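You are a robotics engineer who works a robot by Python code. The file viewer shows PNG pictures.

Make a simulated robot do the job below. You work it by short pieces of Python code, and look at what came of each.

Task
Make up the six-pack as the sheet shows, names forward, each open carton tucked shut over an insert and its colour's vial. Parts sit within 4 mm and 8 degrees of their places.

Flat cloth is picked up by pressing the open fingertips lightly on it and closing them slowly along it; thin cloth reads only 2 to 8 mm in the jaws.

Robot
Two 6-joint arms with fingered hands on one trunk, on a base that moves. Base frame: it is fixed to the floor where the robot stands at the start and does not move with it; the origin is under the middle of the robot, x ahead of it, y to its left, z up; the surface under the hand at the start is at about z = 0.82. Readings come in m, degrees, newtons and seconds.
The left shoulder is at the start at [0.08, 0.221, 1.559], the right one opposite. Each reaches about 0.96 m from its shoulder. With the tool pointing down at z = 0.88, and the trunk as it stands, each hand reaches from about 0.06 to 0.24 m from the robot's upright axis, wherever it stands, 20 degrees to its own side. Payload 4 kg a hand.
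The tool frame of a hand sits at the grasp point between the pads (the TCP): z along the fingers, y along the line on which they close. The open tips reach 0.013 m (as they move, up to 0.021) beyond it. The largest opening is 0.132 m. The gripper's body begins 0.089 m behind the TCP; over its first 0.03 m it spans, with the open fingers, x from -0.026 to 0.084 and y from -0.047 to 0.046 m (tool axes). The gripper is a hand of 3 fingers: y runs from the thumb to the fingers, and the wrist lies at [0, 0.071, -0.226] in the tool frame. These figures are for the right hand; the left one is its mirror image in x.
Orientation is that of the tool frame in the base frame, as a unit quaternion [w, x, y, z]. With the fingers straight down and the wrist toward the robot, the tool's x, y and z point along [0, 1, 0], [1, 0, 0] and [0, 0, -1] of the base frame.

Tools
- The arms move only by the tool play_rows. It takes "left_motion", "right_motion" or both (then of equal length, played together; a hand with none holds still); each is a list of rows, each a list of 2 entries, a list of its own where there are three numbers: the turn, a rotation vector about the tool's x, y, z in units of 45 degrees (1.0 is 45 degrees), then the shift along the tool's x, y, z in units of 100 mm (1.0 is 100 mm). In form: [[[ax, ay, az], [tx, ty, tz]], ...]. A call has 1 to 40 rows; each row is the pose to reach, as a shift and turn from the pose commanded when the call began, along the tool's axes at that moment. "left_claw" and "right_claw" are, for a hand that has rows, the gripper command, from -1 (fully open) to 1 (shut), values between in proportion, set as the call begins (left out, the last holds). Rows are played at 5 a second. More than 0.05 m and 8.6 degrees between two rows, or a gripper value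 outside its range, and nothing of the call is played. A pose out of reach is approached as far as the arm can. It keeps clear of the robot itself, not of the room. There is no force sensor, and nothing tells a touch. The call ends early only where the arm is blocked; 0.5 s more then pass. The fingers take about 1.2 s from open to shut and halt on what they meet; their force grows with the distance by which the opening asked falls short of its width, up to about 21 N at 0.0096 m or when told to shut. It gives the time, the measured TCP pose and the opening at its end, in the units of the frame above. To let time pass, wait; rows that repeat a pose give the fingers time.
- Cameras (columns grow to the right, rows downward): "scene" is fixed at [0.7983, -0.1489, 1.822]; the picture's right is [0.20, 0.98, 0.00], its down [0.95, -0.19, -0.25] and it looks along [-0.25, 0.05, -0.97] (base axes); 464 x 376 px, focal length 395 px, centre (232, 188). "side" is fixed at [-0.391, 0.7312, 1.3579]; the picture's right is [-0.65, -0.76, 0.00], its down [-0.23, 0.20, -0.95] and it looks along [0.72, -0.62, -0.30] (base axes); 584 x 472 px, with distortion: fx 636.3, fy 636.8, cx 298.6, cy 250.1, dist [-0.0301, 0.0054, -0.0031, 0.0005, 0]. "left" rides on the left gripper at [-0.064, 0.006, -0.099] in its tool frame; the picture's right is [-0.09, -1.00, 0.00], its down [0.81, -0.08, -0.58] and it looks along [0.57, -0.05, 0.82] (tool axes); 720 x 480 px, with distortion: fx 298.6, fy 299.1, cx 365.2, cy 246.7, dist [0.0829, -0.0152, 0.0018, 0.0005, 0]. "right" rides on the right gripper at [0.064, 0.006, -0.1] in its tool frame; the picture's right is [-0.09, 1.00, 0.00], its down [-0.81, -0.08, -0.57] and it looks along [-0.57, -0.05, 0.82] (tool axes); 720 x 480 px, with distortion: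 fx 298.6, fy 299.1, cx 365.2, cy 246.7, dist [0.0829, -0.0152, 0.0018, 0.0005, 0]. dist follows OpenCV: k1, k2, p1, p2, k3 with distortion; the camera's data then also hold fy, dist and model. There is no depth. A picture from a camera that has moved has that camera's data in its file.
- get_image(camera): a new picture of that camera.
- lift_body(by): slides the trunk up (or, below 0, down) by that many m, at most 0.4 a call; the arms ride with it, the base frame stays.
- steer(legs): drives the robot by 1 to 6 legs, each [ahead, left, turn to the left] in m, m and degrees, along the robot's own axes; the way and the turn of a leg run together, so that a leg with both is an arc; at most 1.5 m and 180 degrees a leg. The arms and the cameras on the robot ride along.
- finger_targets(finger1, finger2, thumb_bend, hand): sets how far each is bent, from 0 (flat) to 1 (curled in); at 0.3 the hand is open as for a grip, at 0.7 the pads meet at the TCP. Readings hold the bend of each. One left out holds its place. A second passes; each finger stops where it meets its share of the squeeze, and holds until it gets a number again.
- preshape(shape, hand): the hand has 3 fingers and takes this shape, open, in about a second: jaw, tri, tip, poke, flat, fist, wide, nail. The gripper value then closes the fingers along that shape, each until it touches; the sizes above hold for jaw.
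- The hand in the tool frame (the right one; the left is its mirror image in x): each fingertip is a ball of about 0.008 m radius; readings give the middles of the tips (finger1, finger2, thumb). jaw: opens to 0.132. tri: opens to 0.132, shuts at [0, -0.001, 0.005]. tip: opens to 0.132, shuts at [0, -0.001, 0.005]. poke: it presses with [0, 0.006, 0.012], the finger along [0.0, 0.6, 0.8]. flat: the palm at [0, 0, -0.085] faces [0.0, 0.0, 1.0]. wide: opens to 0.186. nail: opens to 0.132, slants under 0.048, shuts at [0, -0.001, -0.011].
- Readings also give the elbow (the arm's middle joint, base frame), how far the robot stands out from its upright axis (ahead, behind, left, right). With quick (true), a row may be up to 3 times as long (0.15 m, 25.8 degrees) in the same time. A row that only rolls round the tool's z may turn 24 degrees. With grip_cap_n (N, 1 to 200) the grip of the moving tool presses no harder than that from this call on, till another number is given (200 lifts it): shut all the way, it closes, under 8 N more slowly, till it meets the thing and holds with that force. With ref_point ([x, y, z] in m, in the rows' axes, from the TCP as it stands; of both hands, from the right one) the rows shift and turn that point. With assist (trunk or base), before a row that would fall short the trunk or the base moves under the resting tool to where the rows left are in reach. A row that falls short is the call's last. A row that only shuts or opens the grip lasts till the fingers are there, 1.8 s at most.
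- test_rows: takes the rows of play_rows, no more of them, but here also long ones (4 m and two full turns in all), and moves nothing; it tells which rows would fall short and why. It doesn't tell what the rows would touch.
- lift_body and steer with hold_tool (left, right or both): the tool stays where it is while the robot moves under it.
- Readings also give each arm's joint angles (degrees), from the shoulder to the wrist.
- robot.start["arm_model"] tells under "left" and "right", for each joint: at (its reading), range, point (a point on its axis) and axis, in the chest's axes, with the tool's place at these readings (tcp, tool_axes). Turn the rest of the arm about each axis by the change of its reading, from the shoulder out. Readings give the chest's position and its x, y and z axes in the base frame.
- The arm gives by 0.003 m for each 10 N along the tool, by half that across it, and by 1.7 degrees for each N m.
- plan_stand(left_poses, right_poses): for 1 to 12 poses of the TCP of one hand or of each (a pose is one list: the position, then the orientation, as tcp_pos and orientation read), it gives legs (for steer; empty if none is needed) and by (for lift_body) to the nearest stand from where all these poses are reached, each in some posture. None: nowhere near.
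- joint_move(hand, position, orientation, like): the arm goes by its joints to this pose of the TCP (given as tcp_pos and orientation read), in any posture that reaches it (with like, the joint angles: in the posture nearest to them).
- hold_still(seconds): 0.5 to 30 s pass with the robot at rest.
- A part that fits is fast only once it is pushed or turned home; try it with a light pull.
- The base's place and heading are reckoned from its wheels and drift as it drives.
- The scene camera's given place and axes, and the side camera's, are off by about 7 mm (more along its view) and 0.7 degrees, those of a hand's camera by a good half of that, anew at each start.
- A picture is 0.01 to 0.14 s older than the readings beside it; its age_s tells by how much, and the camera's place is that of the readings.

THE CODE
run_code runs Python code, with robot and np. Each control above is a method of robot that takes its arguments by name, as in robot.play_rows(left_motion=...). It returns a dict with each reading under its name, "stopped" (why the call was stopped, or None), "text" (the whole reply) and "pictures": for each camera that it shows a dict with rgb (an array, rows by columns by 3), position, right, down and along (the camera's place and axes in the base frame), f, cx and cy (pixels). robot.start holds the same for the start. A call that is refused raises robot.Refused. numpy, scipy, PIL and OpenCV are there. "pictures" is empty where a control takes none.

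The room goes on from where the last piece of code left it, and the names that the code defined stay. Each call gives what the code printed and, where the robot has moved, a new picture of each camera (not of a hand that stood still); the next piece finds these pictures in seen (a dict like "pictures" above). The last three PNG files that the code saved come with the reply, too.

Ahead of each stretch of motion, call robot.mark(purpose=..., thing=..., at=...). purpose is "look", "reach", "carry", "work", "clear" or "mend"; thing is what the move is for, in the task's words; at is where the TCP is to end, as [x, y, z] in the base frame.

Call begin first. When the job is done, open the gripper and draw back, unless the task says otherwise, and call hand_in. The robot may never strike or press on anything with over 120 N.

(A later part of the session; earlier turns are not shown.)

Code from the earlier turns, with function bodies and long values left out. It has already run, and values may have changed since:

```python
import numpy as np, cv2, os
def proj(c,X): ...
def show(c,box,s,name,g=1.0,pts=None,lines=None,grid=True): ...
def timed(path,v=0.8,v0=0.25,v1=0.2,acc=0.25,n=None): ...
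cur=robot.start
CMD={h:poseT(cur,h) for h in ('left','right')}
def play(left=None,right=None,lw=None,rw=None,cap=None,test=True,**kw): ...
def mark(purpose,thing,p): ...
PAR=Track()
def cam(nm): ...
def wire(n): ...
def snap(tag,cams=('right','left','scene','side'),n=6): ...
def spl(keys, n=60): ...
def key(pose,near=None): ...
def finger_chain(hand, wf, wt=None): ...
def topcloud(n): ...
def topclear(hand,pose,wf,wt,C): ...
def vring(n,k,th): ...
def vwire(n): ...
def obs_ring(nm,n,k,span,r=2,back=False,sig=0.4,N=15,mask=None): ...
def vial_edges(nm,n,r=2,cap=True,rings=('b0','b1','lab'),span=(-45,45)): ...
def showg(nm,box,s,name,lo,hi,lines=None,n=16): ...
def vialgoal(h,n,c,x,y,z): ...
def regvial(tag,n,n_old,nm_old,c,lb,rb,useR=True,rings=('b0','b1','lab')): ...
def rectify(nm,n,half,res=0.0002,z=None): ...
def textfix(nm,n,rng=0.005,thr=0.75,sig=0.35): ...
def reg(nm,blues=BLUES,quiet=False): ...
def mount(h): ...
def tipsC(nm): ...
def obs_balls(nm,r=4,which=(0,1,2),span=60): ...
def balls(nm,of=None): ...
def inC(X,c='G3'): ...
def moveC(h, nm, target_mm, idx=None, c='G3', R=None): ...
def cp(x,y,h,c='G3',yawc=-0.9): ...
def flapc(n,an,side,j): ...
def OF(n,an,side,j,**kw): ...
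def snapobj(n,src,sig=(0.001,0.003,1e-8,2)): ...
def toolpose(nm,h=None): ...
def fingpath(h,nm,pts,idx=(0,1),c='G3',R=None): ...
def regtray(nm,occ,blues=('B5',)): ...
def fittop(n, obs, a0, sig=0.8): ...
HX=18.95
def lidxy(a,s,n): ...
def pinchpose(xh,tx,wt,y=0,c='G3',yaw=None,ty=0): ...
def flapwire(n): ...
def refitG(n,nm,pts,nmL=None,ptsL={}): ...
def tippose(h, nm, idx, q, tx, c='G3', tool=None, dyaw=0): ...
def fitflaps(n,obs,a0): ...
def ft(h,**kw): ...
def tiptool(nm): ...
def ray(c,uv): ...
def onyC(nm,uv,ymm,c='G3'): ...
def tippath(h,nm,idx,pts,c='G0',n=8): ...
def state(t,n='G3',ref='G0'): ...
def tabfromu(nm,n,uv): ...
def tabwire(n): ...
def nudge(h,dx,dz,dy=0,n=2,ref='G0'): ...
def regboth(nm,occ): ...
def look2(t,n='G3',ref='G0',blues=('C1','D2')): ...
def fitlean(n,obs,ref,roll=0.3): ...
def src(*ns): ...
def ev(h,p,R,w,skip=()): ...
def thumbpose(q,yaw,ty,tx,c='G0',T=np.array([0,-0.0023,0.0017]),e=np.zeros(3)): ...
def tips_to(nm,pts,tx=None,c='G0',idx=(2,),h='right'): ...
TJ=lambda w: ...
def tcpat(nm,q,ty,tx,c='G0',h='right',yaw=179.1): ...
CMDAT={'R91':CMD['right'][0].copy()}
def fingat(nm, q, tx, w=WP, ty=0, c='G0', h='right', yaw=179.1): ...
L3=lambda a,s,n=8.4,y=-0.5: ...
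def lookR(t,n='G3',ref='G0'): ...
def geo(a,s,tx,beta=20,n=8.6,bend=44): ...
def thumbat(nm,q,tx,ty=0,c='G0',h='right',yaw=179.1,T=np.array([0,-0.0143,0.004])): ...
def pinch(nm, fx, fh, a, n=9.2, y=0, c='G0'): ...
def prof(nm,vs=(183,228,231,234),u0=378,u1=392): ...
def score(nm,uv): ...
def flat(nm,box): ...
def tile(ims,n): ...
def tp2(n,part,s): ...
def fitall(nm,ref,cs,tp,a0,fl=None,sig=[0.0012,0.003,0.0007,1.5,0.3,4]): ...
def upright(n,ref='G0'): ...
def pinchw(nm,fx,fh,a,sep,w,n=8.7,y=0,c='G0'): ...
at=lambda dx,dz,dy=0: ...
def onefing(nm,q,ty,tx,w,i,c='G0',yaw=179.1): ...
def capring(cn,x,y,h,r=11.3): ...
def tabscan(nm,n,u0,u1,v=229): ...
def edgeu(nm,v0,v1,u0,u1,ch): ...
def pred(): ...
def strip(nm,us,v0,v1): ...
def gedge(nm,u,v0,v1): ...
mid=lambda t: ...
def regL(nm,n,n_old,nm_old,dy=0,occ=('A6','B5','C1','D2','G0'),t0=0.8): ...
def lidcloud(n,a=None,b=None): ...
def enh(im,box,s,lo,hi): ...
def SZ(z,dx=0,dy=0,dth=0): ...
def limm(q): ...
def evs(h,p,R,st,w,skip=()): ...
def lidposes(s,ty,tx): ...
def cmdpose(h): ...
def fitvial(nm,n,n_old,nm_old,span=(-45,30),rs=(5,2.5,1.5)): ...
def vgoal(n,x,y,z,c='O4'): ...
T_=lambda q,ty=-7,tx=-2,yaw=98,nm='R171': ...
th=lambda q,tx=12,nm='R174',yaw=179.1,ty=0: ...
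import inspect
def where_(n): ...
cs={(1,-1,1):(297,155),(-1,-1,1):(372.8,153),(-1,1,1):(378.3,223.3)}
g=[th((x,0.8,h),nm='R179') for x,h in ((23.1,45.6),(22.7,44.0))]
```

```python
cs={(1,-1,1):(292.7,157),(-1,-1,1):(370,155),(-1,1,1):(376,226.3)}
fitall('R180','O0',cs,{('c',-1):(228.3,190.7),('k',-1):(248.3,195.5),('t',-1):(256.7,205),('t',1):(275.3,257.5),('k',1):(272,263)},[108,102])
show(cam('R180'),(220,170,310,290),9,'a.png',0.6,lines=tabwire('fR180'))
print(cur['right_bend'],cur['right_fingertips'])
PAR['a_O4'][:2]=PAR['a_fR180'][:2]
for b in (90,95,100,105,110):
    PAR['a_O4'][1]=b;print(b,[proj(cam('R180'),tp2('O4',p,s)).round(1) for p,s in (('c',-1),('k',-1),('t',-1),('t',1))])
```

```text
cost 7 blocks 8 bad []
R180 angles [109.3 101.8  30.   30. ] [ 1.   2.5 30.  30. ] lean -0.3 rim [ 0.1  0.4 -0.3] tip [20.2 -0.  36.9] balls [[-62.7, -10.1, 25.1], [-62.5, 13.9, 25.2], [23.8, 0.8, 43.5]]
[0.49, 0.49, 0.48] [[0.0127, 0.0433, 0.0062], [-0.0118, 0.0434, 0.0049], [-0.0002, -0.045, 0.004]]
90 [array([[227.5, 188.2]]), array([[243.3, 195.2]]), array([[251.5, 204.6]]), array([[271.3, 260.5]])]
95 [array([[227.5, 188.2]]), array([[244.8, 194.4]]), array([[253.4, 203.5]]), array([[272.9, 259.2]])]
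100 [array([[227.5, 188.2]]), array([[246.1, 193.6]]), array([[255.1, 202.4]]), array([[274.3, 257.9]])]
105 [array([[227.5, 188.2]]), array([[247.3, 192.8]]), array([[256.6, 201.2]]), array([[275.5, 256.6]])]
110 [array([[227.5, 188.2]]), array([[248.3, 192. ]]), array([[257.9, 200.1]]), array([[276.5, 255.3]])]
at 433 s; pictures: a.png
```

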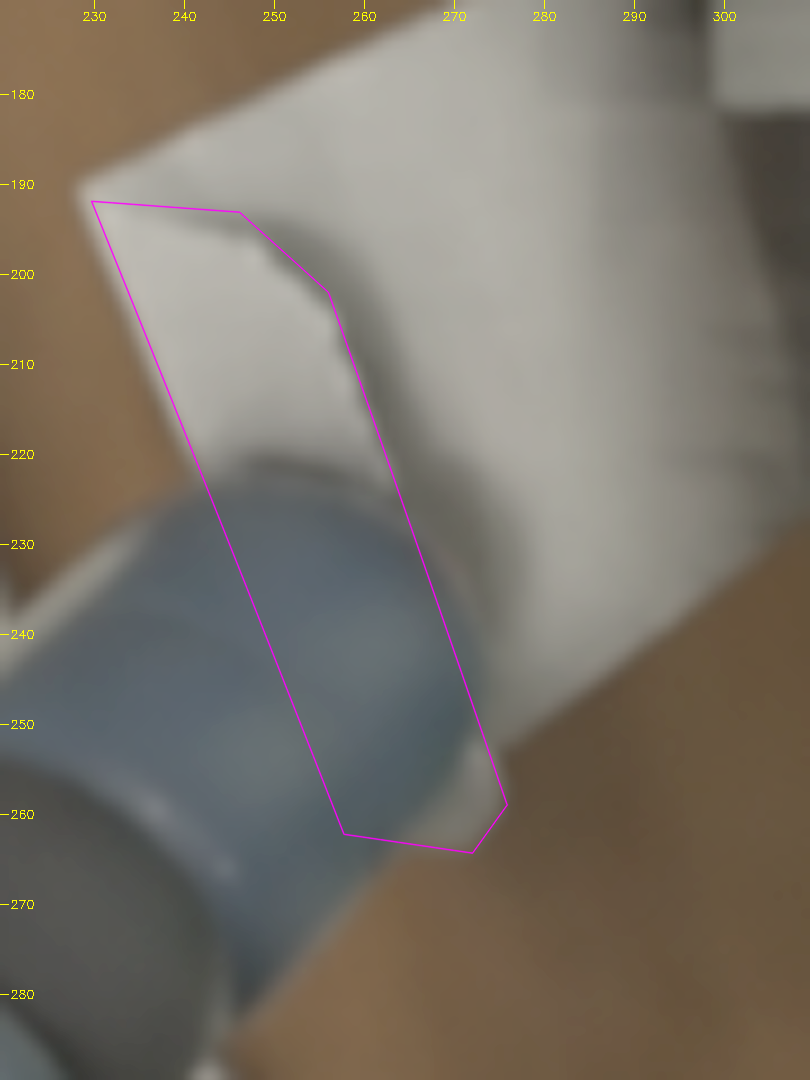

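```python
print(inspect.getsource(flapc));print(PAR['flap']);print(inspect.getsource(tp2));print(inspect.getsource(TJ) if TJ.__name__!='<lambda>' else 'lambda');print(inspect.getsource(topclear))
PAR['a_O4'][:2]=[109.3,102]
n=fitall('R180','O0',cs,{('c',-1):(228.3,190.7)},[109,102],fl={(-1,1):(299,181.8),(-1,-1):(355.5,180.3),(1,1):(310.5,219),(1,-1):(362,219)})
show(cam('R180'),(280,140,390,240),9,'a.png',0.6,lines=flapwire(n))
print([[inC(flapc(n,'a_'+n,s,j),n).round(1) for j in (-1,1)] for s in (-1,1)])
```

```text
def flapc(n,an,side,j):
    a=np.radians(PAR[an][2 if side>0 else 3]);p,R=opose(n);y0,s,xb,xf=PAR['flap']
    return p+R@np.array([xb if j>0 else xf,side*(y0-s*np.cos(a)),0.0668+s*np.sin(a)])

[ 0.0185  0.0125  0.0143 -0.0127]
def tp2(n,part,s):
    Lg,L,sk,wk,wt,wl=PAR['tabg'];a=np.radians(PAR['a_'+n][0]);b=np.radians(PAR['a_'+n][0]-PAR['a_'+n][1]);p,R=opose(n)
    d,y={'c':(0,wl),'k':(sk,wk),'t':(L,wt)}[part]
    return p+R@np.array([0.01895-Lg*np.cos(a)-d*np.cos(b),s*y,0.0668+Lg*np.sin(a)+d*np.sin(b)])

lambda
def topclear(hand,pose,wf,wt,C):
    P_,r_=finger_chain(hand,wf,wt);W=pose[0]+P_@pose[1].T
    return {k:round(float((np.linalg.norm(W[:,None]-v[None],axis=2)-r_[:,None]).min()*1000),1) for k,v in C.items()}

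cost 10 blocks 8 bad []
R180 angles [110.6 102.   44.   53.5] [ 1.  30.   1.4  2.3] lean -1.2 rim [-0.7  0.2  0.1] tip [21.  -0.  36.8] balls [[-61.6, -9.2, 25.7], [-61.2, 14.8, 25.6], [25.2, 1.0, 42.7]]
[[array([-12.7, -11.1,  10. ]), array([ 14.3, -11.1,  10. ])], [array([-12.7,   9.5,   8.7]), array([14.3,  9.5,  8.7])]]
at 433 s; pictures: a.png
```

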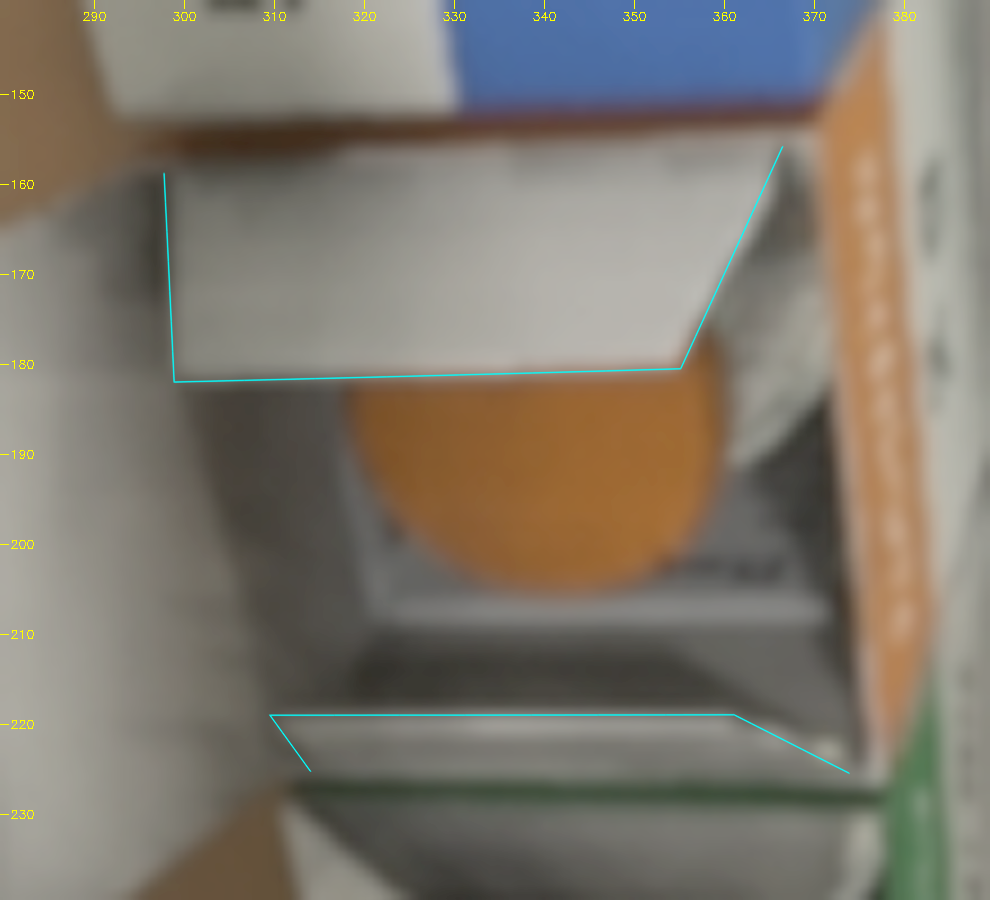

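```python
W16=0.016;T16=np.array([0,-(W16/2+0.0092),0.004])
t16=lambda q,tx,nm='R180':thumbat(nm,q,tx,0,c='O0',T=T16)
f16=lambda q,tx,nm='R180':fingat(nm,q,tx,w=W16,c='O0')
e=toolpose('R180')[0]-CMDAT['R180']
print(TJ(W16))
def lidang(q):
    d=np.array([HX-q[0],q[2]]);return np.degrees(np.arctan2(d[1],d[0])-np.arcsin(7.8/np.linalg.norm(d)))
for y in (-2,-3,-4):
  print('y',y)
  seq=[t16((41,y,51),12),t16((41.5,y,42),12),t16((39.5,y,34),12),t16((34,y,28.5),12)]+[f16((x,y,h),tx) for (x,h),tx in (((-6.5,15.5),11),((-10.5,11.8),12),((-13.5,10.3),12),((-17,10.2),13),((-22,10),19),((-28,9.8),22),((-32.5,8),21.5))]
  for g in seq:
    tq=inC(g[0]+e+g[1]@T16,'O0');a=min(109,lidang(tq))
    C={'lid':lidcloud('O4',a,102),'green':lidcloud('G5',47,99)}
    print(tq,inC(g[0]+e+g[1]@TJ(W16)[:2].mean(0),'O0'),round(a),topclear('right',(g[0]+e,g[1]),0.0163,0.0172,C))
```

```text
[[ 0.012   0.016   0.0052]
 [-0.012   0.016   0.0052]
 [ 0.     -0.0165  0.004 ]]
y -2
[41. -2. 51.] [ 8.8 -2.  42.9] 105 {'lid': 2.9, 'green': 16.3}
[41.5 -2.  42. ] [ 9.3 -2.  33.9] 109 {'lid': 3.3, 'green': 10.5}
[39.5 -2.  34. ] [ 7.3 -2.  25.9] 109 {'lid': 0.5, 'green': 5.3}
[34.  -2.  28.5] [ 1.8 -2.  20.4] 104 {'lid': -0.1, 'green': 3.5}
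[25.9 -2.  23. ] [-6.5 -2.  15.5] 88 {'lid': -0.2, 'green': 5.1}
[21.7 -2.  19.9] [-10.5  -2.   11.8] 75 {'lid': -0.1, 'green': 6.7}
[18.7 -2.  18.4] [-13.5  -2.   10.3] 64 {'lid': -0.1, 'green': 8.3}
[15.1 -2.  18.8] [-17.   -2.   10.2] 54 {'lid': -0.1, 'green': 9.8}
[ 9.  -2.  21.9] [-22.  -2.  10.] 47 {'lid': -0.1, 'green': 12.1}
[ 2.3 -2.  23.3] [-28.   -2.    9.8] 39 {'lid': -0.1, 'green': 15.9}
[-2.  -2.  21.3] [-32.5  -2.    8. ] 30 {'lid': -0.2, 'green': 15.6}
y -3
[41. -3. 51.] [ 8.8 -3.  42.9] 105 {'lid': 2.9, 'green': 16.8}
[41.5 -3.  42. ] [ 9.3 -3.  33.9] 109 {'lid': 3.3, 'green': 11.2}
[39.5 -3.  34. ] [ 7.3 -3.  25.9] 109 {'lid': 0.5, 'green': 6.2}
[34.  -3.  28.5] [ 1.8 -3.  20.4] 104 {'lid': -0.2, 'green': 4.4}
[25.9 -3.  23. ] [-6.5 -3.  15.5] 88 {'lid': -0.2, 'green': 6.0}
[21.7 -3.  19.9] [-10.5  -3.   11.8] 75 {'lid': -0.2, 'green': 7.6}
[18.7 -3.  18.4] [-13.5  -3.   10.3] 64 {'lid': -0.2, 'green': 9.2}
[15.1 -3.  18.8] [-17.   -3.   10.2] 54 {'lid': -0.2, 'green': 10.6}
[ 9.  -3.  21.9] [-22.  -3.  10.] 47 {'lid': -0.2, 'green': 12.8}
[ 2.3 -3.  23.3] [-28.   -3.    9.8] 39 {'lid': -0.1, 'green': 16.4}
[-2.  -3.  21.3] [-32.5  -3.    8. ] 30 {'lid': -0.2, 'green': 16.6}
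y -4
[41. -4. 51.] [ 8.8 -4.  42.9] 105 {'lid': 2.9, 'green': 17.4}
[41.5 -4.  42. ] [ 9.3 -4.  33.9] 109 {'lid': 3.3, 'green': 11.8}
[39.5 -4.  34. ] [ 7.3 -4.  25.9] 109 {'lid': 0.5, 'green': 7.1}
[34.  -4.  28.5] [ 1.8 -4.  20.4] 104 {'lid': -0.1, 'green': 5.4}
[25.9 -4.  23. ] [-6.5 -4.  15.5] 88 {'lid': -0.2, 'green': 7.0}
[21.7 -4.  19.9] [-10.5  -4.   11.8] 75 {'lid': -0.1, 'green': 8.5}
[18.7 -4.  18.4] [-13.5  -4.   10.3] 64 {'lid': -0.1, 'green': 10.0}
[15.1 -4.  18.8] [-17.   -4.   10.2] 54 {'lid': -0.1, 'green': 11.3}
[ 9.  -4.  21.9] [-22.  -4.  10.] 47 {'lid': -0.1, 'green': 13.5}
[ 2.3 -4.  23.3] [-28.   -4.    9.8] 39 {'lid': -0.1, 'green': 17.0}
[-2.  -4.  21.3] [-32.5  -4.    8. ] 30 {'lid': -0.2, 'green': 17.6}
at 433 s; pictures: none, as the robot has not moved
```

```python
k0=key(CMD['right'],180)
p1=spl([k0,key(th((24.5,0,49),nm='R180'),180),key(th((42,-1,56),nm='R180'),180),key(t16((42.5,-2,49),12),180)])
p2=[t16((42.5,-2,h),12) for h in (47,44.5,42,39)]+[t16((41,-2,35.5),12)]
mark('reach','lid of the orange carton',p2[-1][0])
play(right=timed(p1,v=0.4,v0=0.12,v1=0.15))
play(right=p2,rw=W16)
snap(181,('right','left'),n=8);regboth('R181',['O4']);CMDAT['R181']=CMD['right'][0].copy();print(inC(tipsC('R181'),'O0'),cur['right_fingertips'])
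show(cam('R181'),(270,110,490,320),4.5,'a.png',0.6,lines=wire('O4')[1:2]+tabwire('O4'))
show(cam('L181'),(280,370,380,480),9,'b.png',0.7)
```

```text
t 434.1 stopped None stand [  0.0668  -0.2351 -23.8      1.4581]
  left [ 0.3896 -0.1355  0.9365] err mm [ 0.7 -0.2  0.8] deg [-0.   -0.02  0.06] w 0.0841 q [  -8.5  -44.9  140.5  -20.8  -60.8 -143. ]
  right [ 0.3757 -0.3871  0.9438] err mm [-0.2  1.3 -0.7] deg [ 0.12  0.22 -0.27] w 0.0699 q [ -45.7  -23.1  128.1  -21.   -57.2 -153.7]
t 435.7 stopped None stand [  0.0668  -0.2351 -23.8      1.4581]
  left [ 0.3896 -0.1356  0.9365] err mm [ 0.7 -0.3  0.8] deg [-0.   -0.02  0.06] w 0.0841 q [  -8.5  -44.9  140.5  -20.8  -60.8 -143. ]
  right [ 0.373  -0.3887  0.933 ] err mm [-1.4 -0.4  2. ] deg [ 0.18  0.12 -0.27] w 0.0193 q [ -45.7  -23.8  126.4  -21.7  -55.1 -152.6]
cost 0 blocks 3 bad []
R181 [-1.83 -0.11  0.32  0.    0.06  0.03]
[[  5.6 -15.8  27.1]
 [  6.    8.2  27. ]
 [ 42.2  -4.   35.6]] [[0.0118, 0.018, 0.0049], [-0.0128, 0.0178, 0.0049], [0.0001, -0.0195, 0.0033]]
at 436 s; pictures: scene, right, side, a.png, b.png
```

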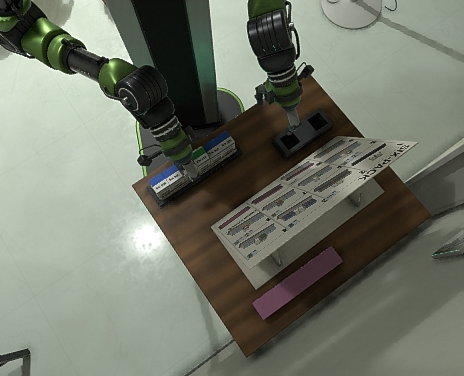

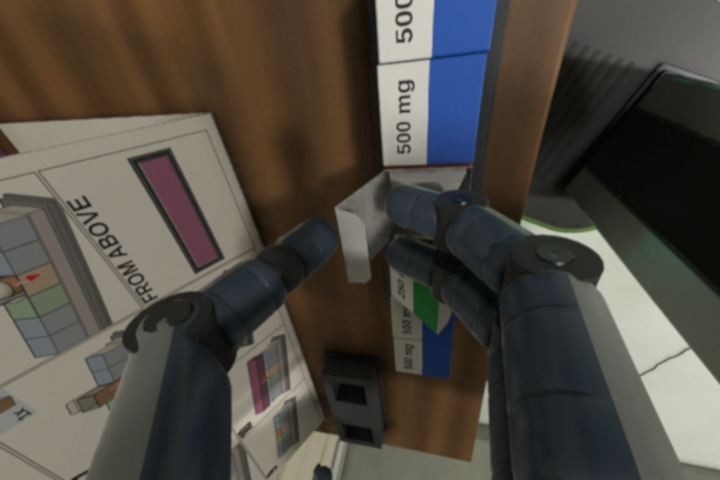

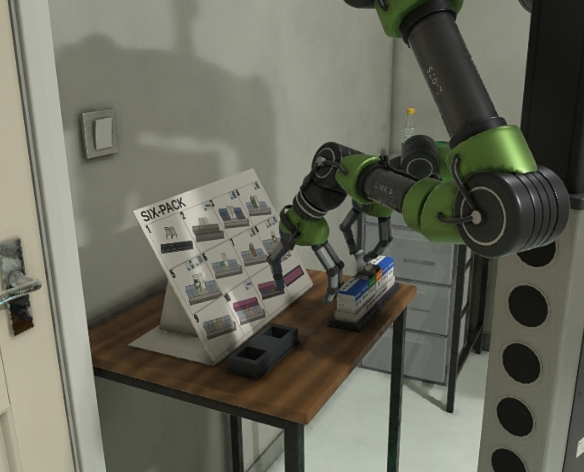

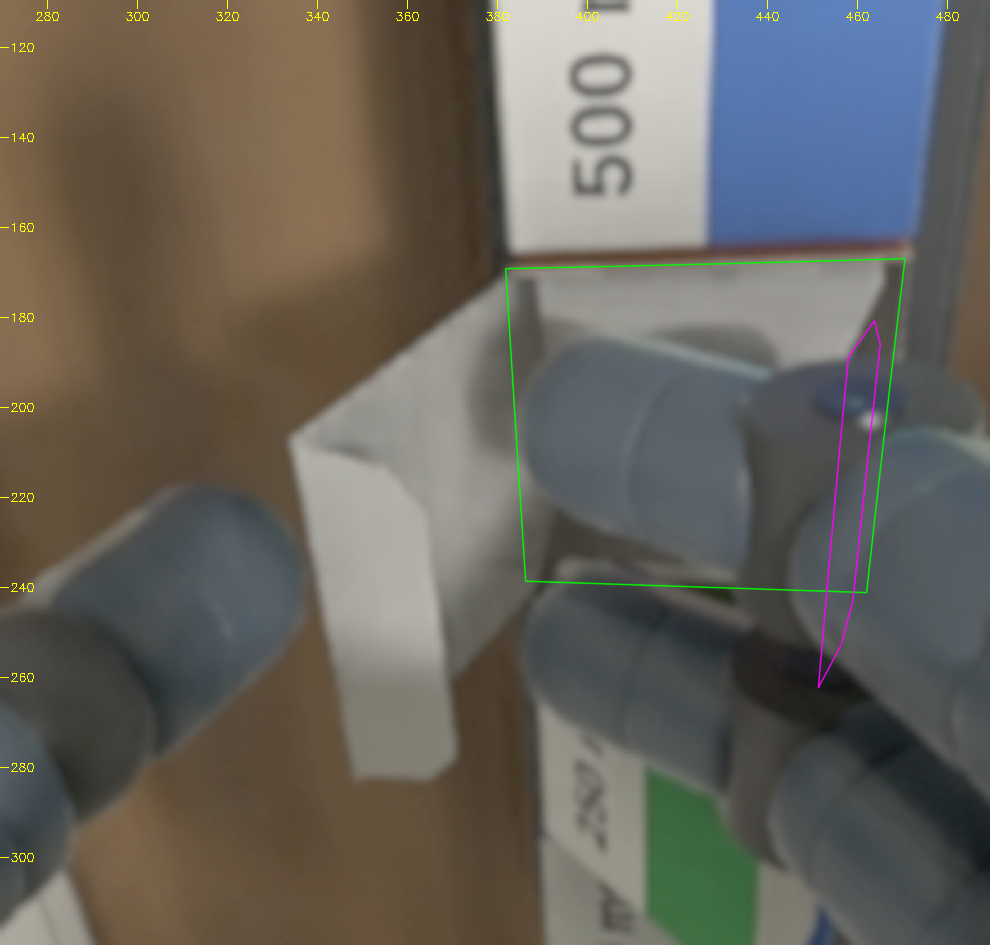

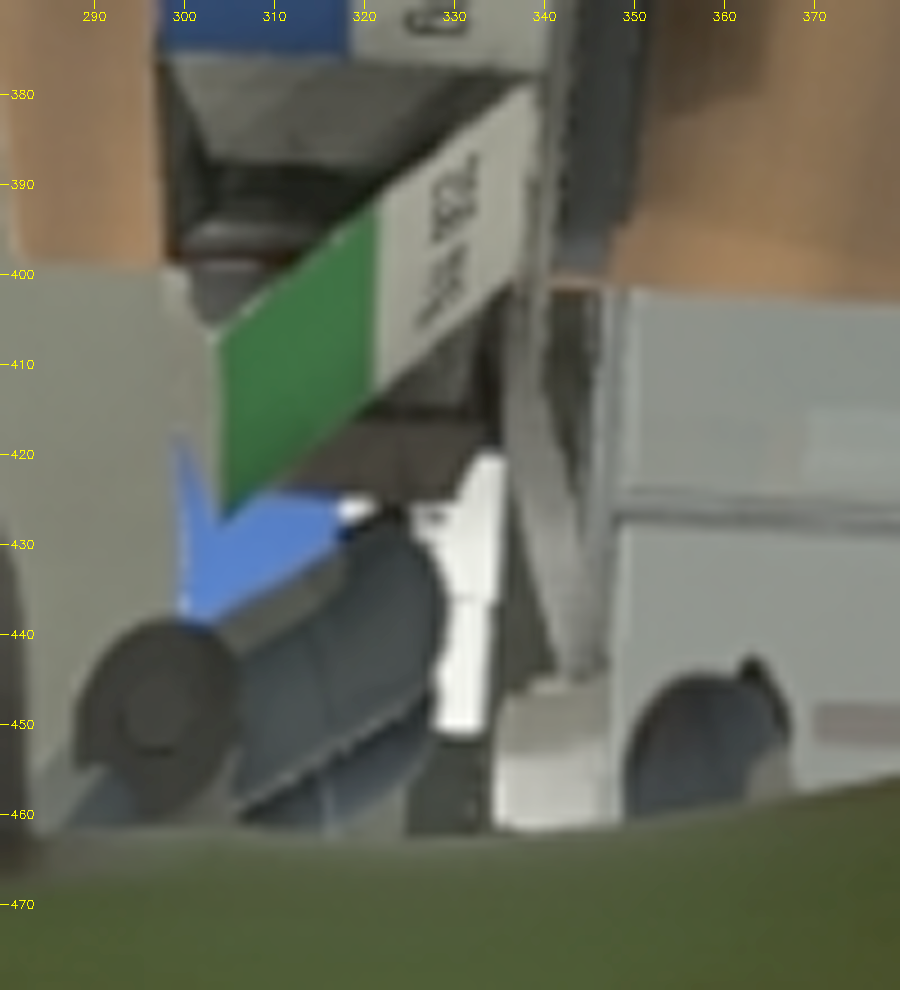

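```python
snap(182,('right',),n=8);regboth('R182',['O4']);CMDAT['R182']=CMD['right'][0].copy();print(inC(tipsC('R182'),'O0'),cur['right_fingertips'],cur['right_width'])
cs={(1,-1,1):(382.3,169.5),(-1,-1,1):(470.5,167)}
n=fitall('R182','O0',cs,{('c',-1):(334,206.5),('k',-1):(355.3,212.8),('t',-1):(363.5,222.5),('t',1):(371,277),('k',1):(365.5,283)},[109,102])
show(cam('R182'),(300,160,400,290),8,'a.png',0.6,lines=tabwire(n))
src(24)
```

```text
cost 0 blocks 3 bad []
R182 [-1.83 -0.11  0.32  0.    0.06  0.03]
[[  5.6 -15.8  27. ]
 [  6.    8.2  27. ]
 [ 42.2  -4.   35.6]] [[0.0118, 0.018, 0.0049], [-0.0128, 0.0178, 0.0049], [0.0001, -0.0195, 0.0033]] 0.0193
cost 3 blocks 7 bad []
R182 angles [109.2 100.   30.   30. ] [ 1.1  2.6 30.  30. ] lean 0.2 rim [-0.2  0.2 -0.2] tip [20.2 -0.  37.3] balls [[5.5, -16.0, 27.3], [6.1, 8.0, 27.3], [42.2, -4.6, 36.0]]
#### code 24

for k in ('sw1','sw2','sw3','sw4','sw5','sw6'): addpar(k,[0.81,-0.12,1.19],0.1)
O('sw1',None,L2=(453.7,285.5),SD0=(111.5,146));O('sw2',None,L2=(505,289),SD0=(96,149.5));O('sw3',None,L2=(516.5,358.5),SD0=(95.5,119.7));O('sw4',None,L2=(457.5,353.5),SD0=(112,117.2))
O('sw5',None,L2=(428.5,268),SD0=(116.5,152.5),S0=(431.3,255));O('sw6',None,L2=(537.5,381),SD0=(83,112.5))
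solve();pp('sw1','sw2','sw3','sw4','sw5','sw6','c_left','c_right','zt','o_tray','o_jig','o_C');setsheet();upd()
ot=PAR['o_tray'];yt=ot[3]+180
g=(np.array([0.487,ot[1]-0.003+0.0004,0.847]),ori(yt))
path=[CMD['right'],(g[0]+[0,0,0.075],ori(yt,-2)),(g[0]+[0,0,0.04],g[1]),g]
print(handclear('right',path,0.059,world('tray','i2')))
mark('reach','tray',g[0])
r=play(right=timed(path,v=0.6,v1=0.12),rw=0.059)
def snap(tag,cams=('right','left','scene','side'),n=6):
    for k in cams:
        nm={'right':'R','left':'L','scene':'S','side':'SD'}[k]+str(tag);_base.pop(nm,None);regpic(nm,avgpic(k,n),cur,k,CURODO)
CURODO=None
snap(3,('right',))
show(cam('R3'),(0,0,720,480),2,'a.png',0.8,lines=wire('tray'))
at 436 s; pictures: a.png
```

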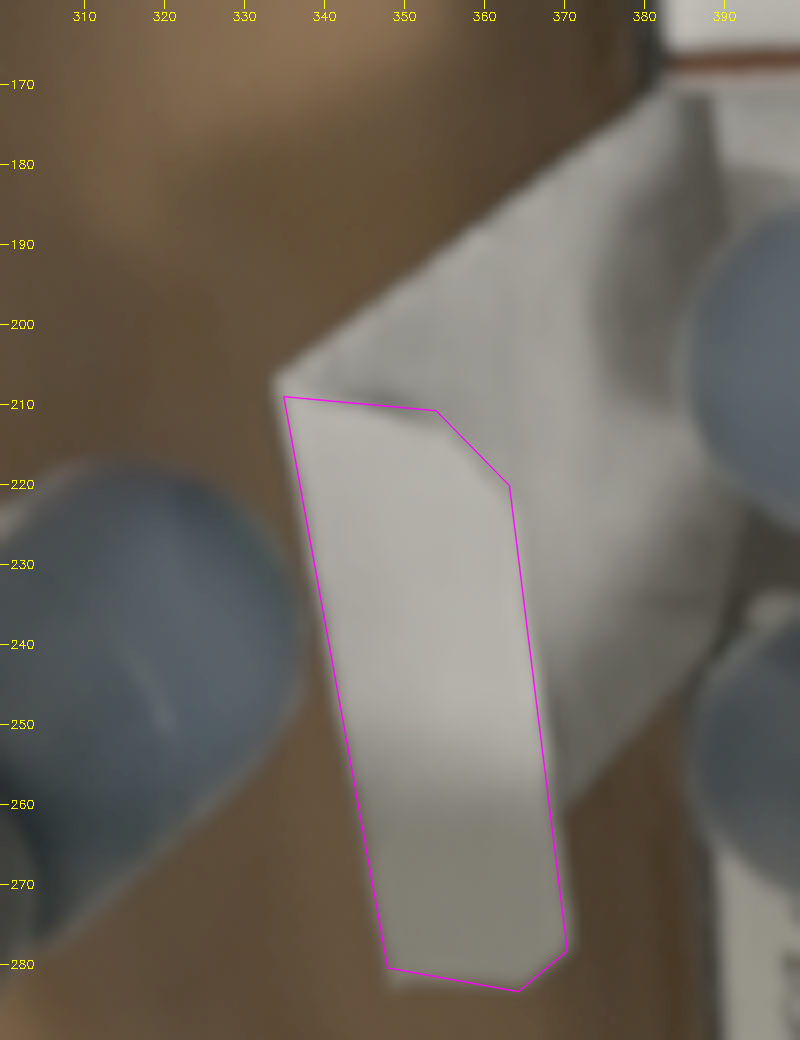

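```python
g=[f16((x,-2,h),tx,'R182') for (x,h),tx in (((2.5,22.5),12),((-2,18.7),11.5),((-6.5,15.3),11),((-10.3,12),12),((-13,10.6),12))]
mark('work','lid of the orange carton',g[-1][0])
play(right=g,rw=0.0128,cap=3)
snap(183,('right','left'),n=8);regboth('R183',['O4']);CMDAT['R183']=CMD['right'][0].copy();print(inC(tipsC('R183'),'O0'),cur['right_fingertips'],lidang(inC(tipsC('R183'),'O0')[2]))
show(cam('R183'),(270,110,490,320),4.5,'a.png',0.6,lines=wire('O4')[1:2])
show(cam('L183'),(280,370,380,480),9,'b.png',0.7)
```

```text
t 437.1 stopped None stand [  0.0668  -0.2351 -23.8      1.4581]
  left [ 0.3894 -0.1356  0.9366] err mm [ 0.5 -0.3  0.9] deg [-0.   -0.02  0.06] w 0.0841 q [  -8.5  -44.9  140.5  -20.8  -60.8 -143. ]
  right [ 0.3534 -0.3864  0.9147] err mm [-0.4 -0.2  0.3] deg [ 0.15 -0.04 -0.27] w 0.0115 q [ -48.8  -26.9  125.7  -25.5  -52.6 -147.1]
cost 37 blocks 5 bad [(('R183', ('B5', 'ty', 1)), 2.1)]
R183 [-1.05 -1.16  1.63  0.01  0.03  0.15]
[[-10.8 -12.7   9.7]
 [-12.   11.3  10.7]
 [ 17.7  -0.9  18.1]] [[0.0118, 0.014, 0.0065], [-0.0119, 0.0152, 0.0062], [0.0001, -0.0155, 0.0039]] 60.5872013635785
at 437 s; pictures: scene, right, side, a.png, b.png
```

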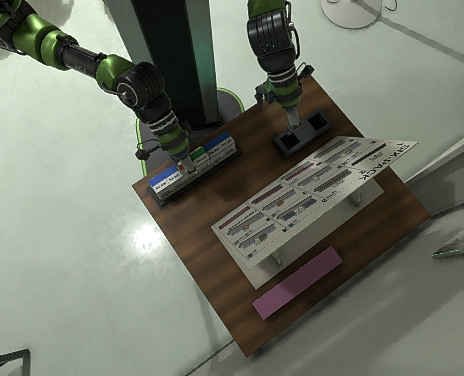

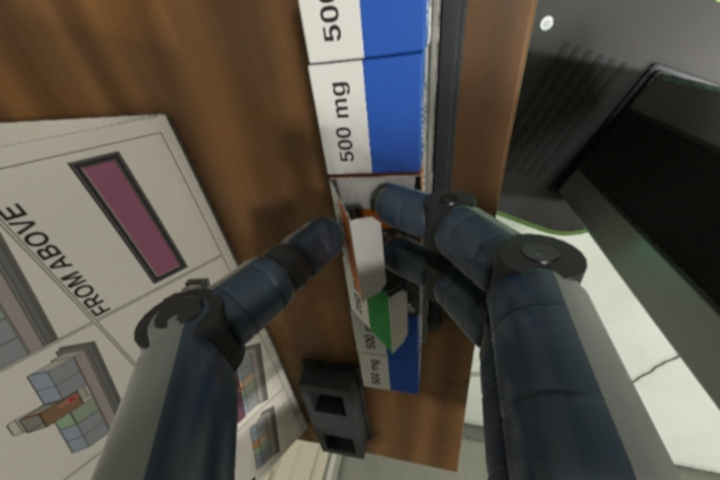

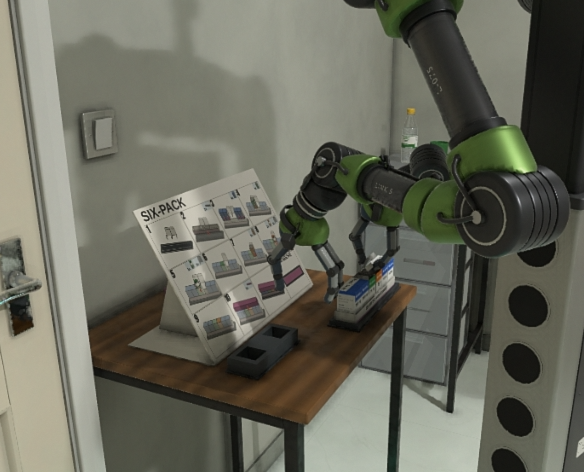

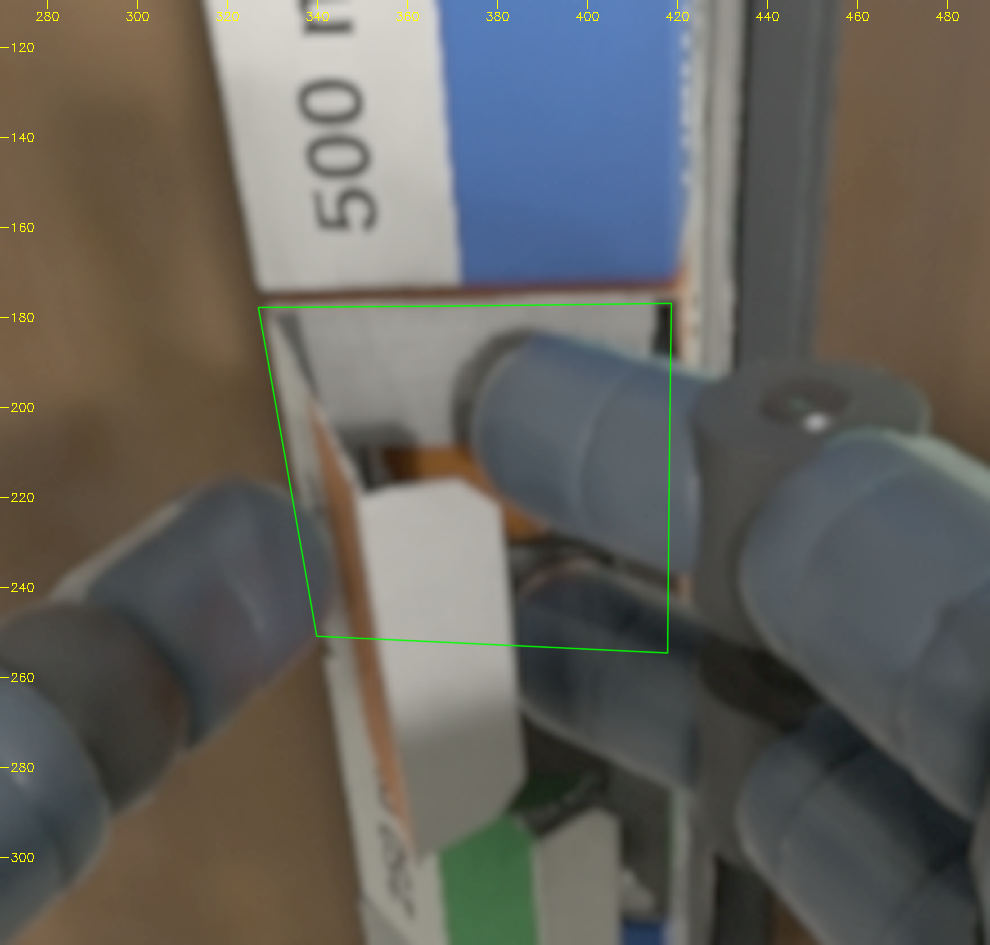

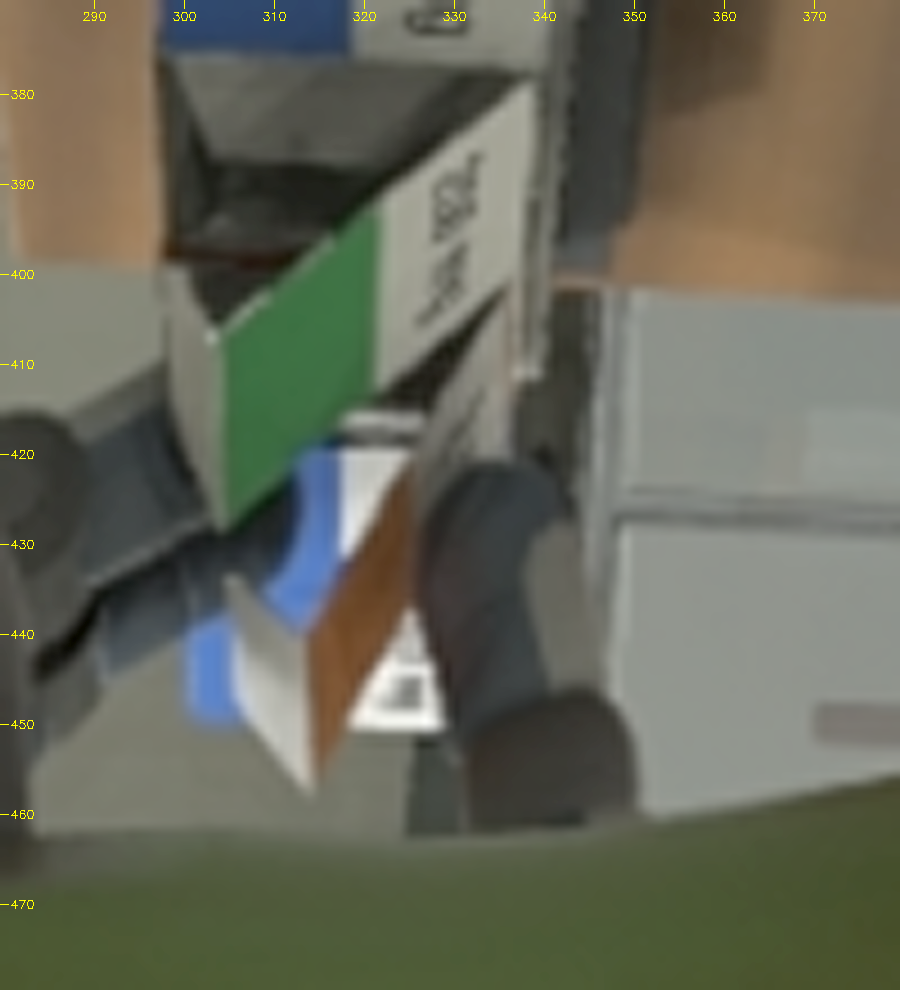

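```python
T12=np.array([0,-0.0155,0.0039]);t12=lambda q,tx,nm='R183':thumbat(nm,q,tx,0,c='O0',T=T12)
g1=[t12((14.8,-1,18.6),13.5),t12((11.8,-1,19.4),15.5)]
e=toolpose('R183')[0]-CMDAT['R183']
for g in g1: print(inC(g[0]+e+g[1]@np.array([0,0.0146,0.0063]),'O0'))
T20=np.array([0,-0.0192,0.004]);t20=lambda q,tx,nm='R183':thumbat(nm,q,tx,0,c='O0',T=T20)
g2=[t20((x,-1,h),tx) for x,h,tx in ((11,21.5,16),(7,22.8,17),(2.8,22.6,17),(-0.8,20.5,16),(-3.5,17.2,15))]
for g in g2: print(inC(g[0]+e+g[1]@np.array([0,0.0182,0.0052]),'O0'),lidang(inC(g[0]+e+g[1]@T20,'O0')))
play(right=g1)
play(right=g2,rw=0.02)
snap(184,('right','left'),n=8);regboth('R184',['O4']);CMDAT['R184']=CMD['right'][0].copy();print(inC(tipsC('R184'),'O0'),cur['right_fingertips'],lidang(inC(tipsC('R184'),'O0')[2]))
show(cam('R184'),(250,130,450,320),5,'a.png',0.6,lines=wire('O4')[1:2])
show(cam('L184'),(270,370,370,470),9,'b.png',0.7)
```

```text
[-13.9  -1.    9.2]
[-16.6  -1.    9. ]
[-24.6  -1.   10. ] 49.81372151607913
[-28.4  -1.   10.7] 44.70154454219874
[-32.6  -1.   10.5] 38.1421323936849
[-36.4  -1.    9. ] 30.164402163681874
[-39.3  -1.    6.4] 21.44779940140686
t 437.8 stopped None stand [  0.0668  -0.2351 -23.8      1.4575]
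  left [ 0.3893 -0.1358  0.9366] err mm [ 0.4 -0.5  0.9] deg [-0.   -0.02  0.06] w 0.0841 q [  -8.5  -44.9  140.5  -20.8  -60.8 -143. ]
  right [ 0.3486 -0.3857  0.9135] err mm [ 0.8  0.6 -1. ] deg [ 0.43  0.32 -0.23] w 0.0114 q [ -50.9  -29.5  125.9  -30.5  -48.7 -141.7]
t 439.3 stopped None stand [  0.0668  -0.2351 -23.8      1.4575]
  left [ 0.3895 -0.1356  0.9366] err mm [ 0.6 -0.3  0.9] deg [-0.   -0.02  0.06] w 0.0841 q [  -8.5  -44.9  140.5  -20.8  -60.8 -143. ]
  right [ 0.3296 -0.3866  0.9118] err mm [ 0.7 -0.6  0.3] deg [ 0.28  0.01 -0.09] w 0.0176 q [ -53.2  -32.1  126.9  -33.   -48.8 -138.1]
cost 41 blocks 5 bad []
R184 [-0.81  0.16  0.6   0.02  0.01  0.08]
[[-38.1 -13.3   6. ]
 [-37.7  10.7   6.1]
 [ -2.1  -1.6  16.5]] [[0.0121, 0.0179, 0.0057], [-0.0126, 0.0177, 0.0061], [-0.0002, -0.0195, 0.0046]] 21.13538961095763
at 439 s; pictures: scene, right, side, a.png, b.png
```

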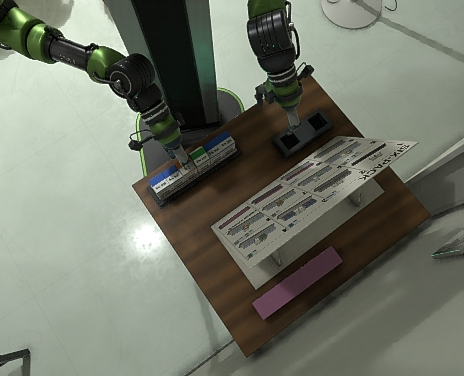

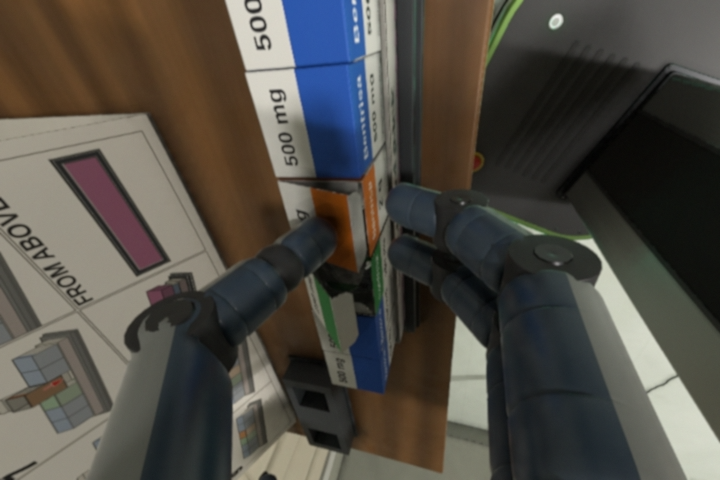

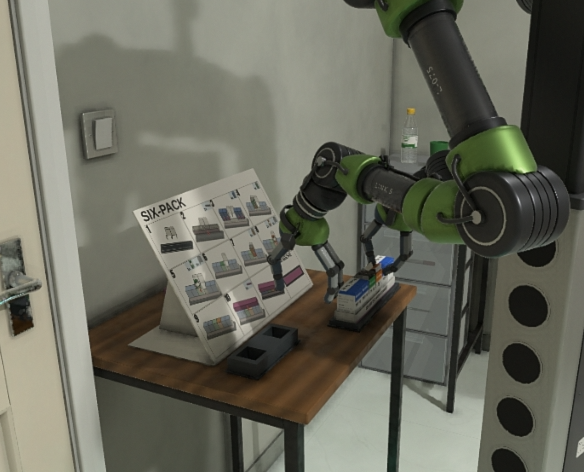

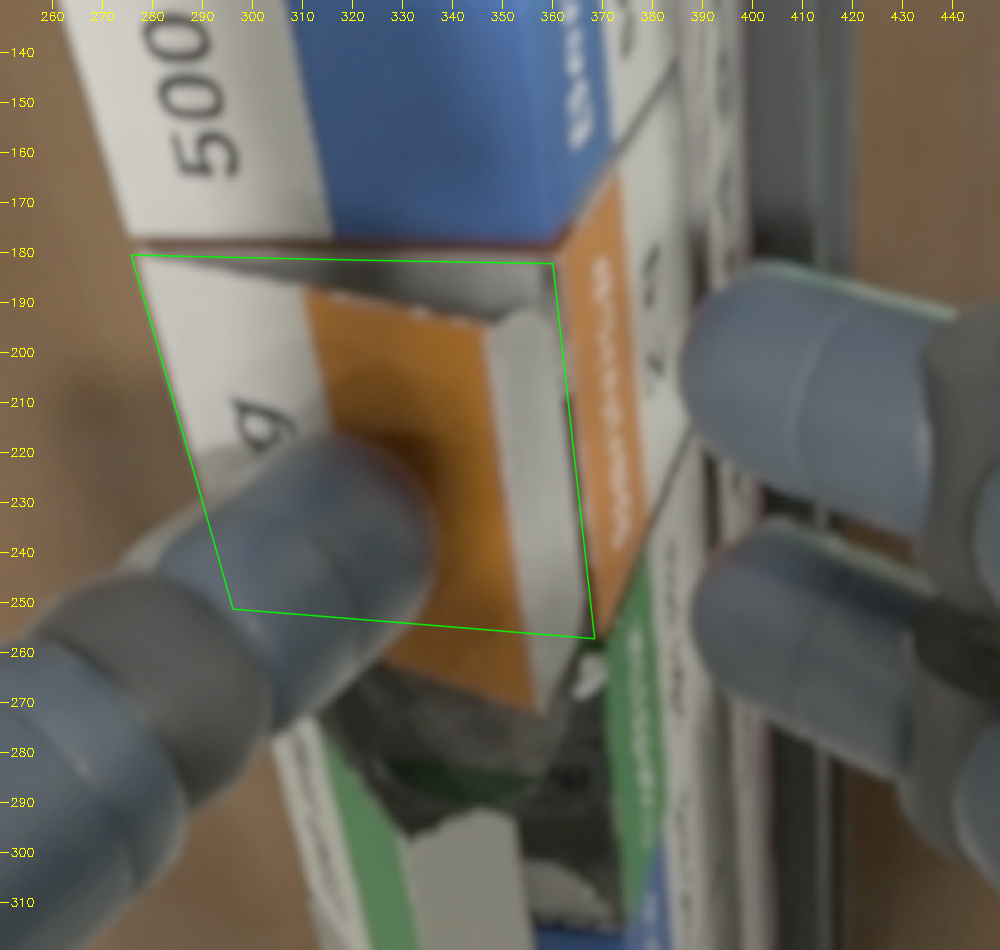

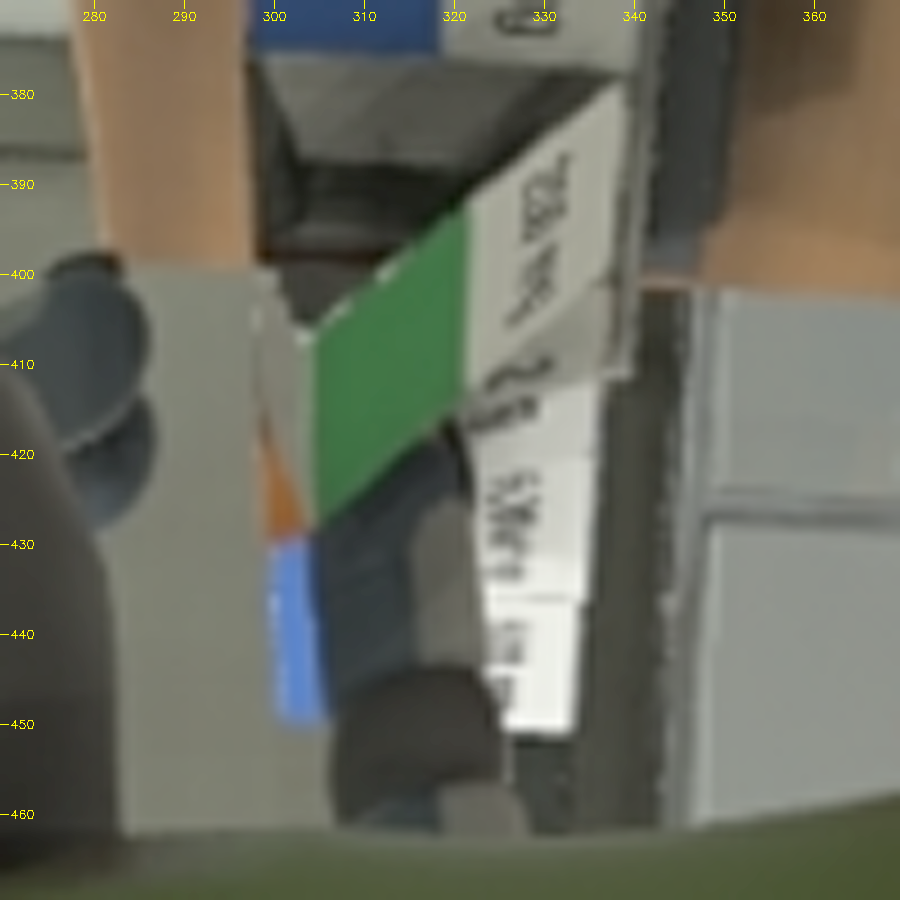

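```python
T20=np.array([0,-0.0195,0.0046]);t20=lambda q,tx,nm='R184':thumbat(nm,q,tx,0,c='O0',T=T20)
g=[t20((x,-0.5,h),tx) for x,h,tx in ((-5,14.6,14.5),(-8,12.8,14),(-10.5,10.8,13),(-11.7,8.8,12),(-12,7.0,12))]
mark('work','lid of the orange carton',g[-1][0])
play(right=g+[g[-1]]*2)
snap(185,('right','left'),n=8);regboth('R185',['O4']);CMDAT['R185']=CMD['right'][0].copy();print(inC(tipsC('R185'),'O0'),cur['right_fingertips'],lidang(inC(tipsC('R185'),'O0')[2]))
show(cam('R185'),(230,130,430,320),5,'a.png',0.6,lines=wire('O4')[1:2])
show(cam('L185'),(270,370,370,470),9,'b.png',0.7)
```

```text
t 441.0 stopped None stand [  0.0668  -0.2351 -23.8      1.4575]
  left [ 0.3894 -0.1355  0.9365] err mm [ 0.5 -0.2  0.8] deg [-0.   -0.02  0.06] w 0.0841 q [  -8.5  -44.9  140.5  -20.8  -60.7 -143. ]
  right [ 0.3197 -0.3845  0.9036] err mm [0.9 0.4 0.1] deg [ 0.01 -0.26 -0.19] w 0.021 q [ -53.9  -31.9  126.6  -31.4  -51.1 -138.9]
cost 32 blocks 5 bad []
R185 [-1.21  0.14  0.41  0.02 -0.01  0.14]
[[-47.7 -11.7  -0.5]
 [-47.4  12.3  -0.6]
 [-10.8   0.1   8.4]] [[0.0121, 0.0179, 0.0057], [-0.0126, 0.0177, 0.0061], [0.0003, -0.02, 0.0033]] 1.1523509611126912
at 441 s; pictures: scene, right, side, a.png, b.png
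```

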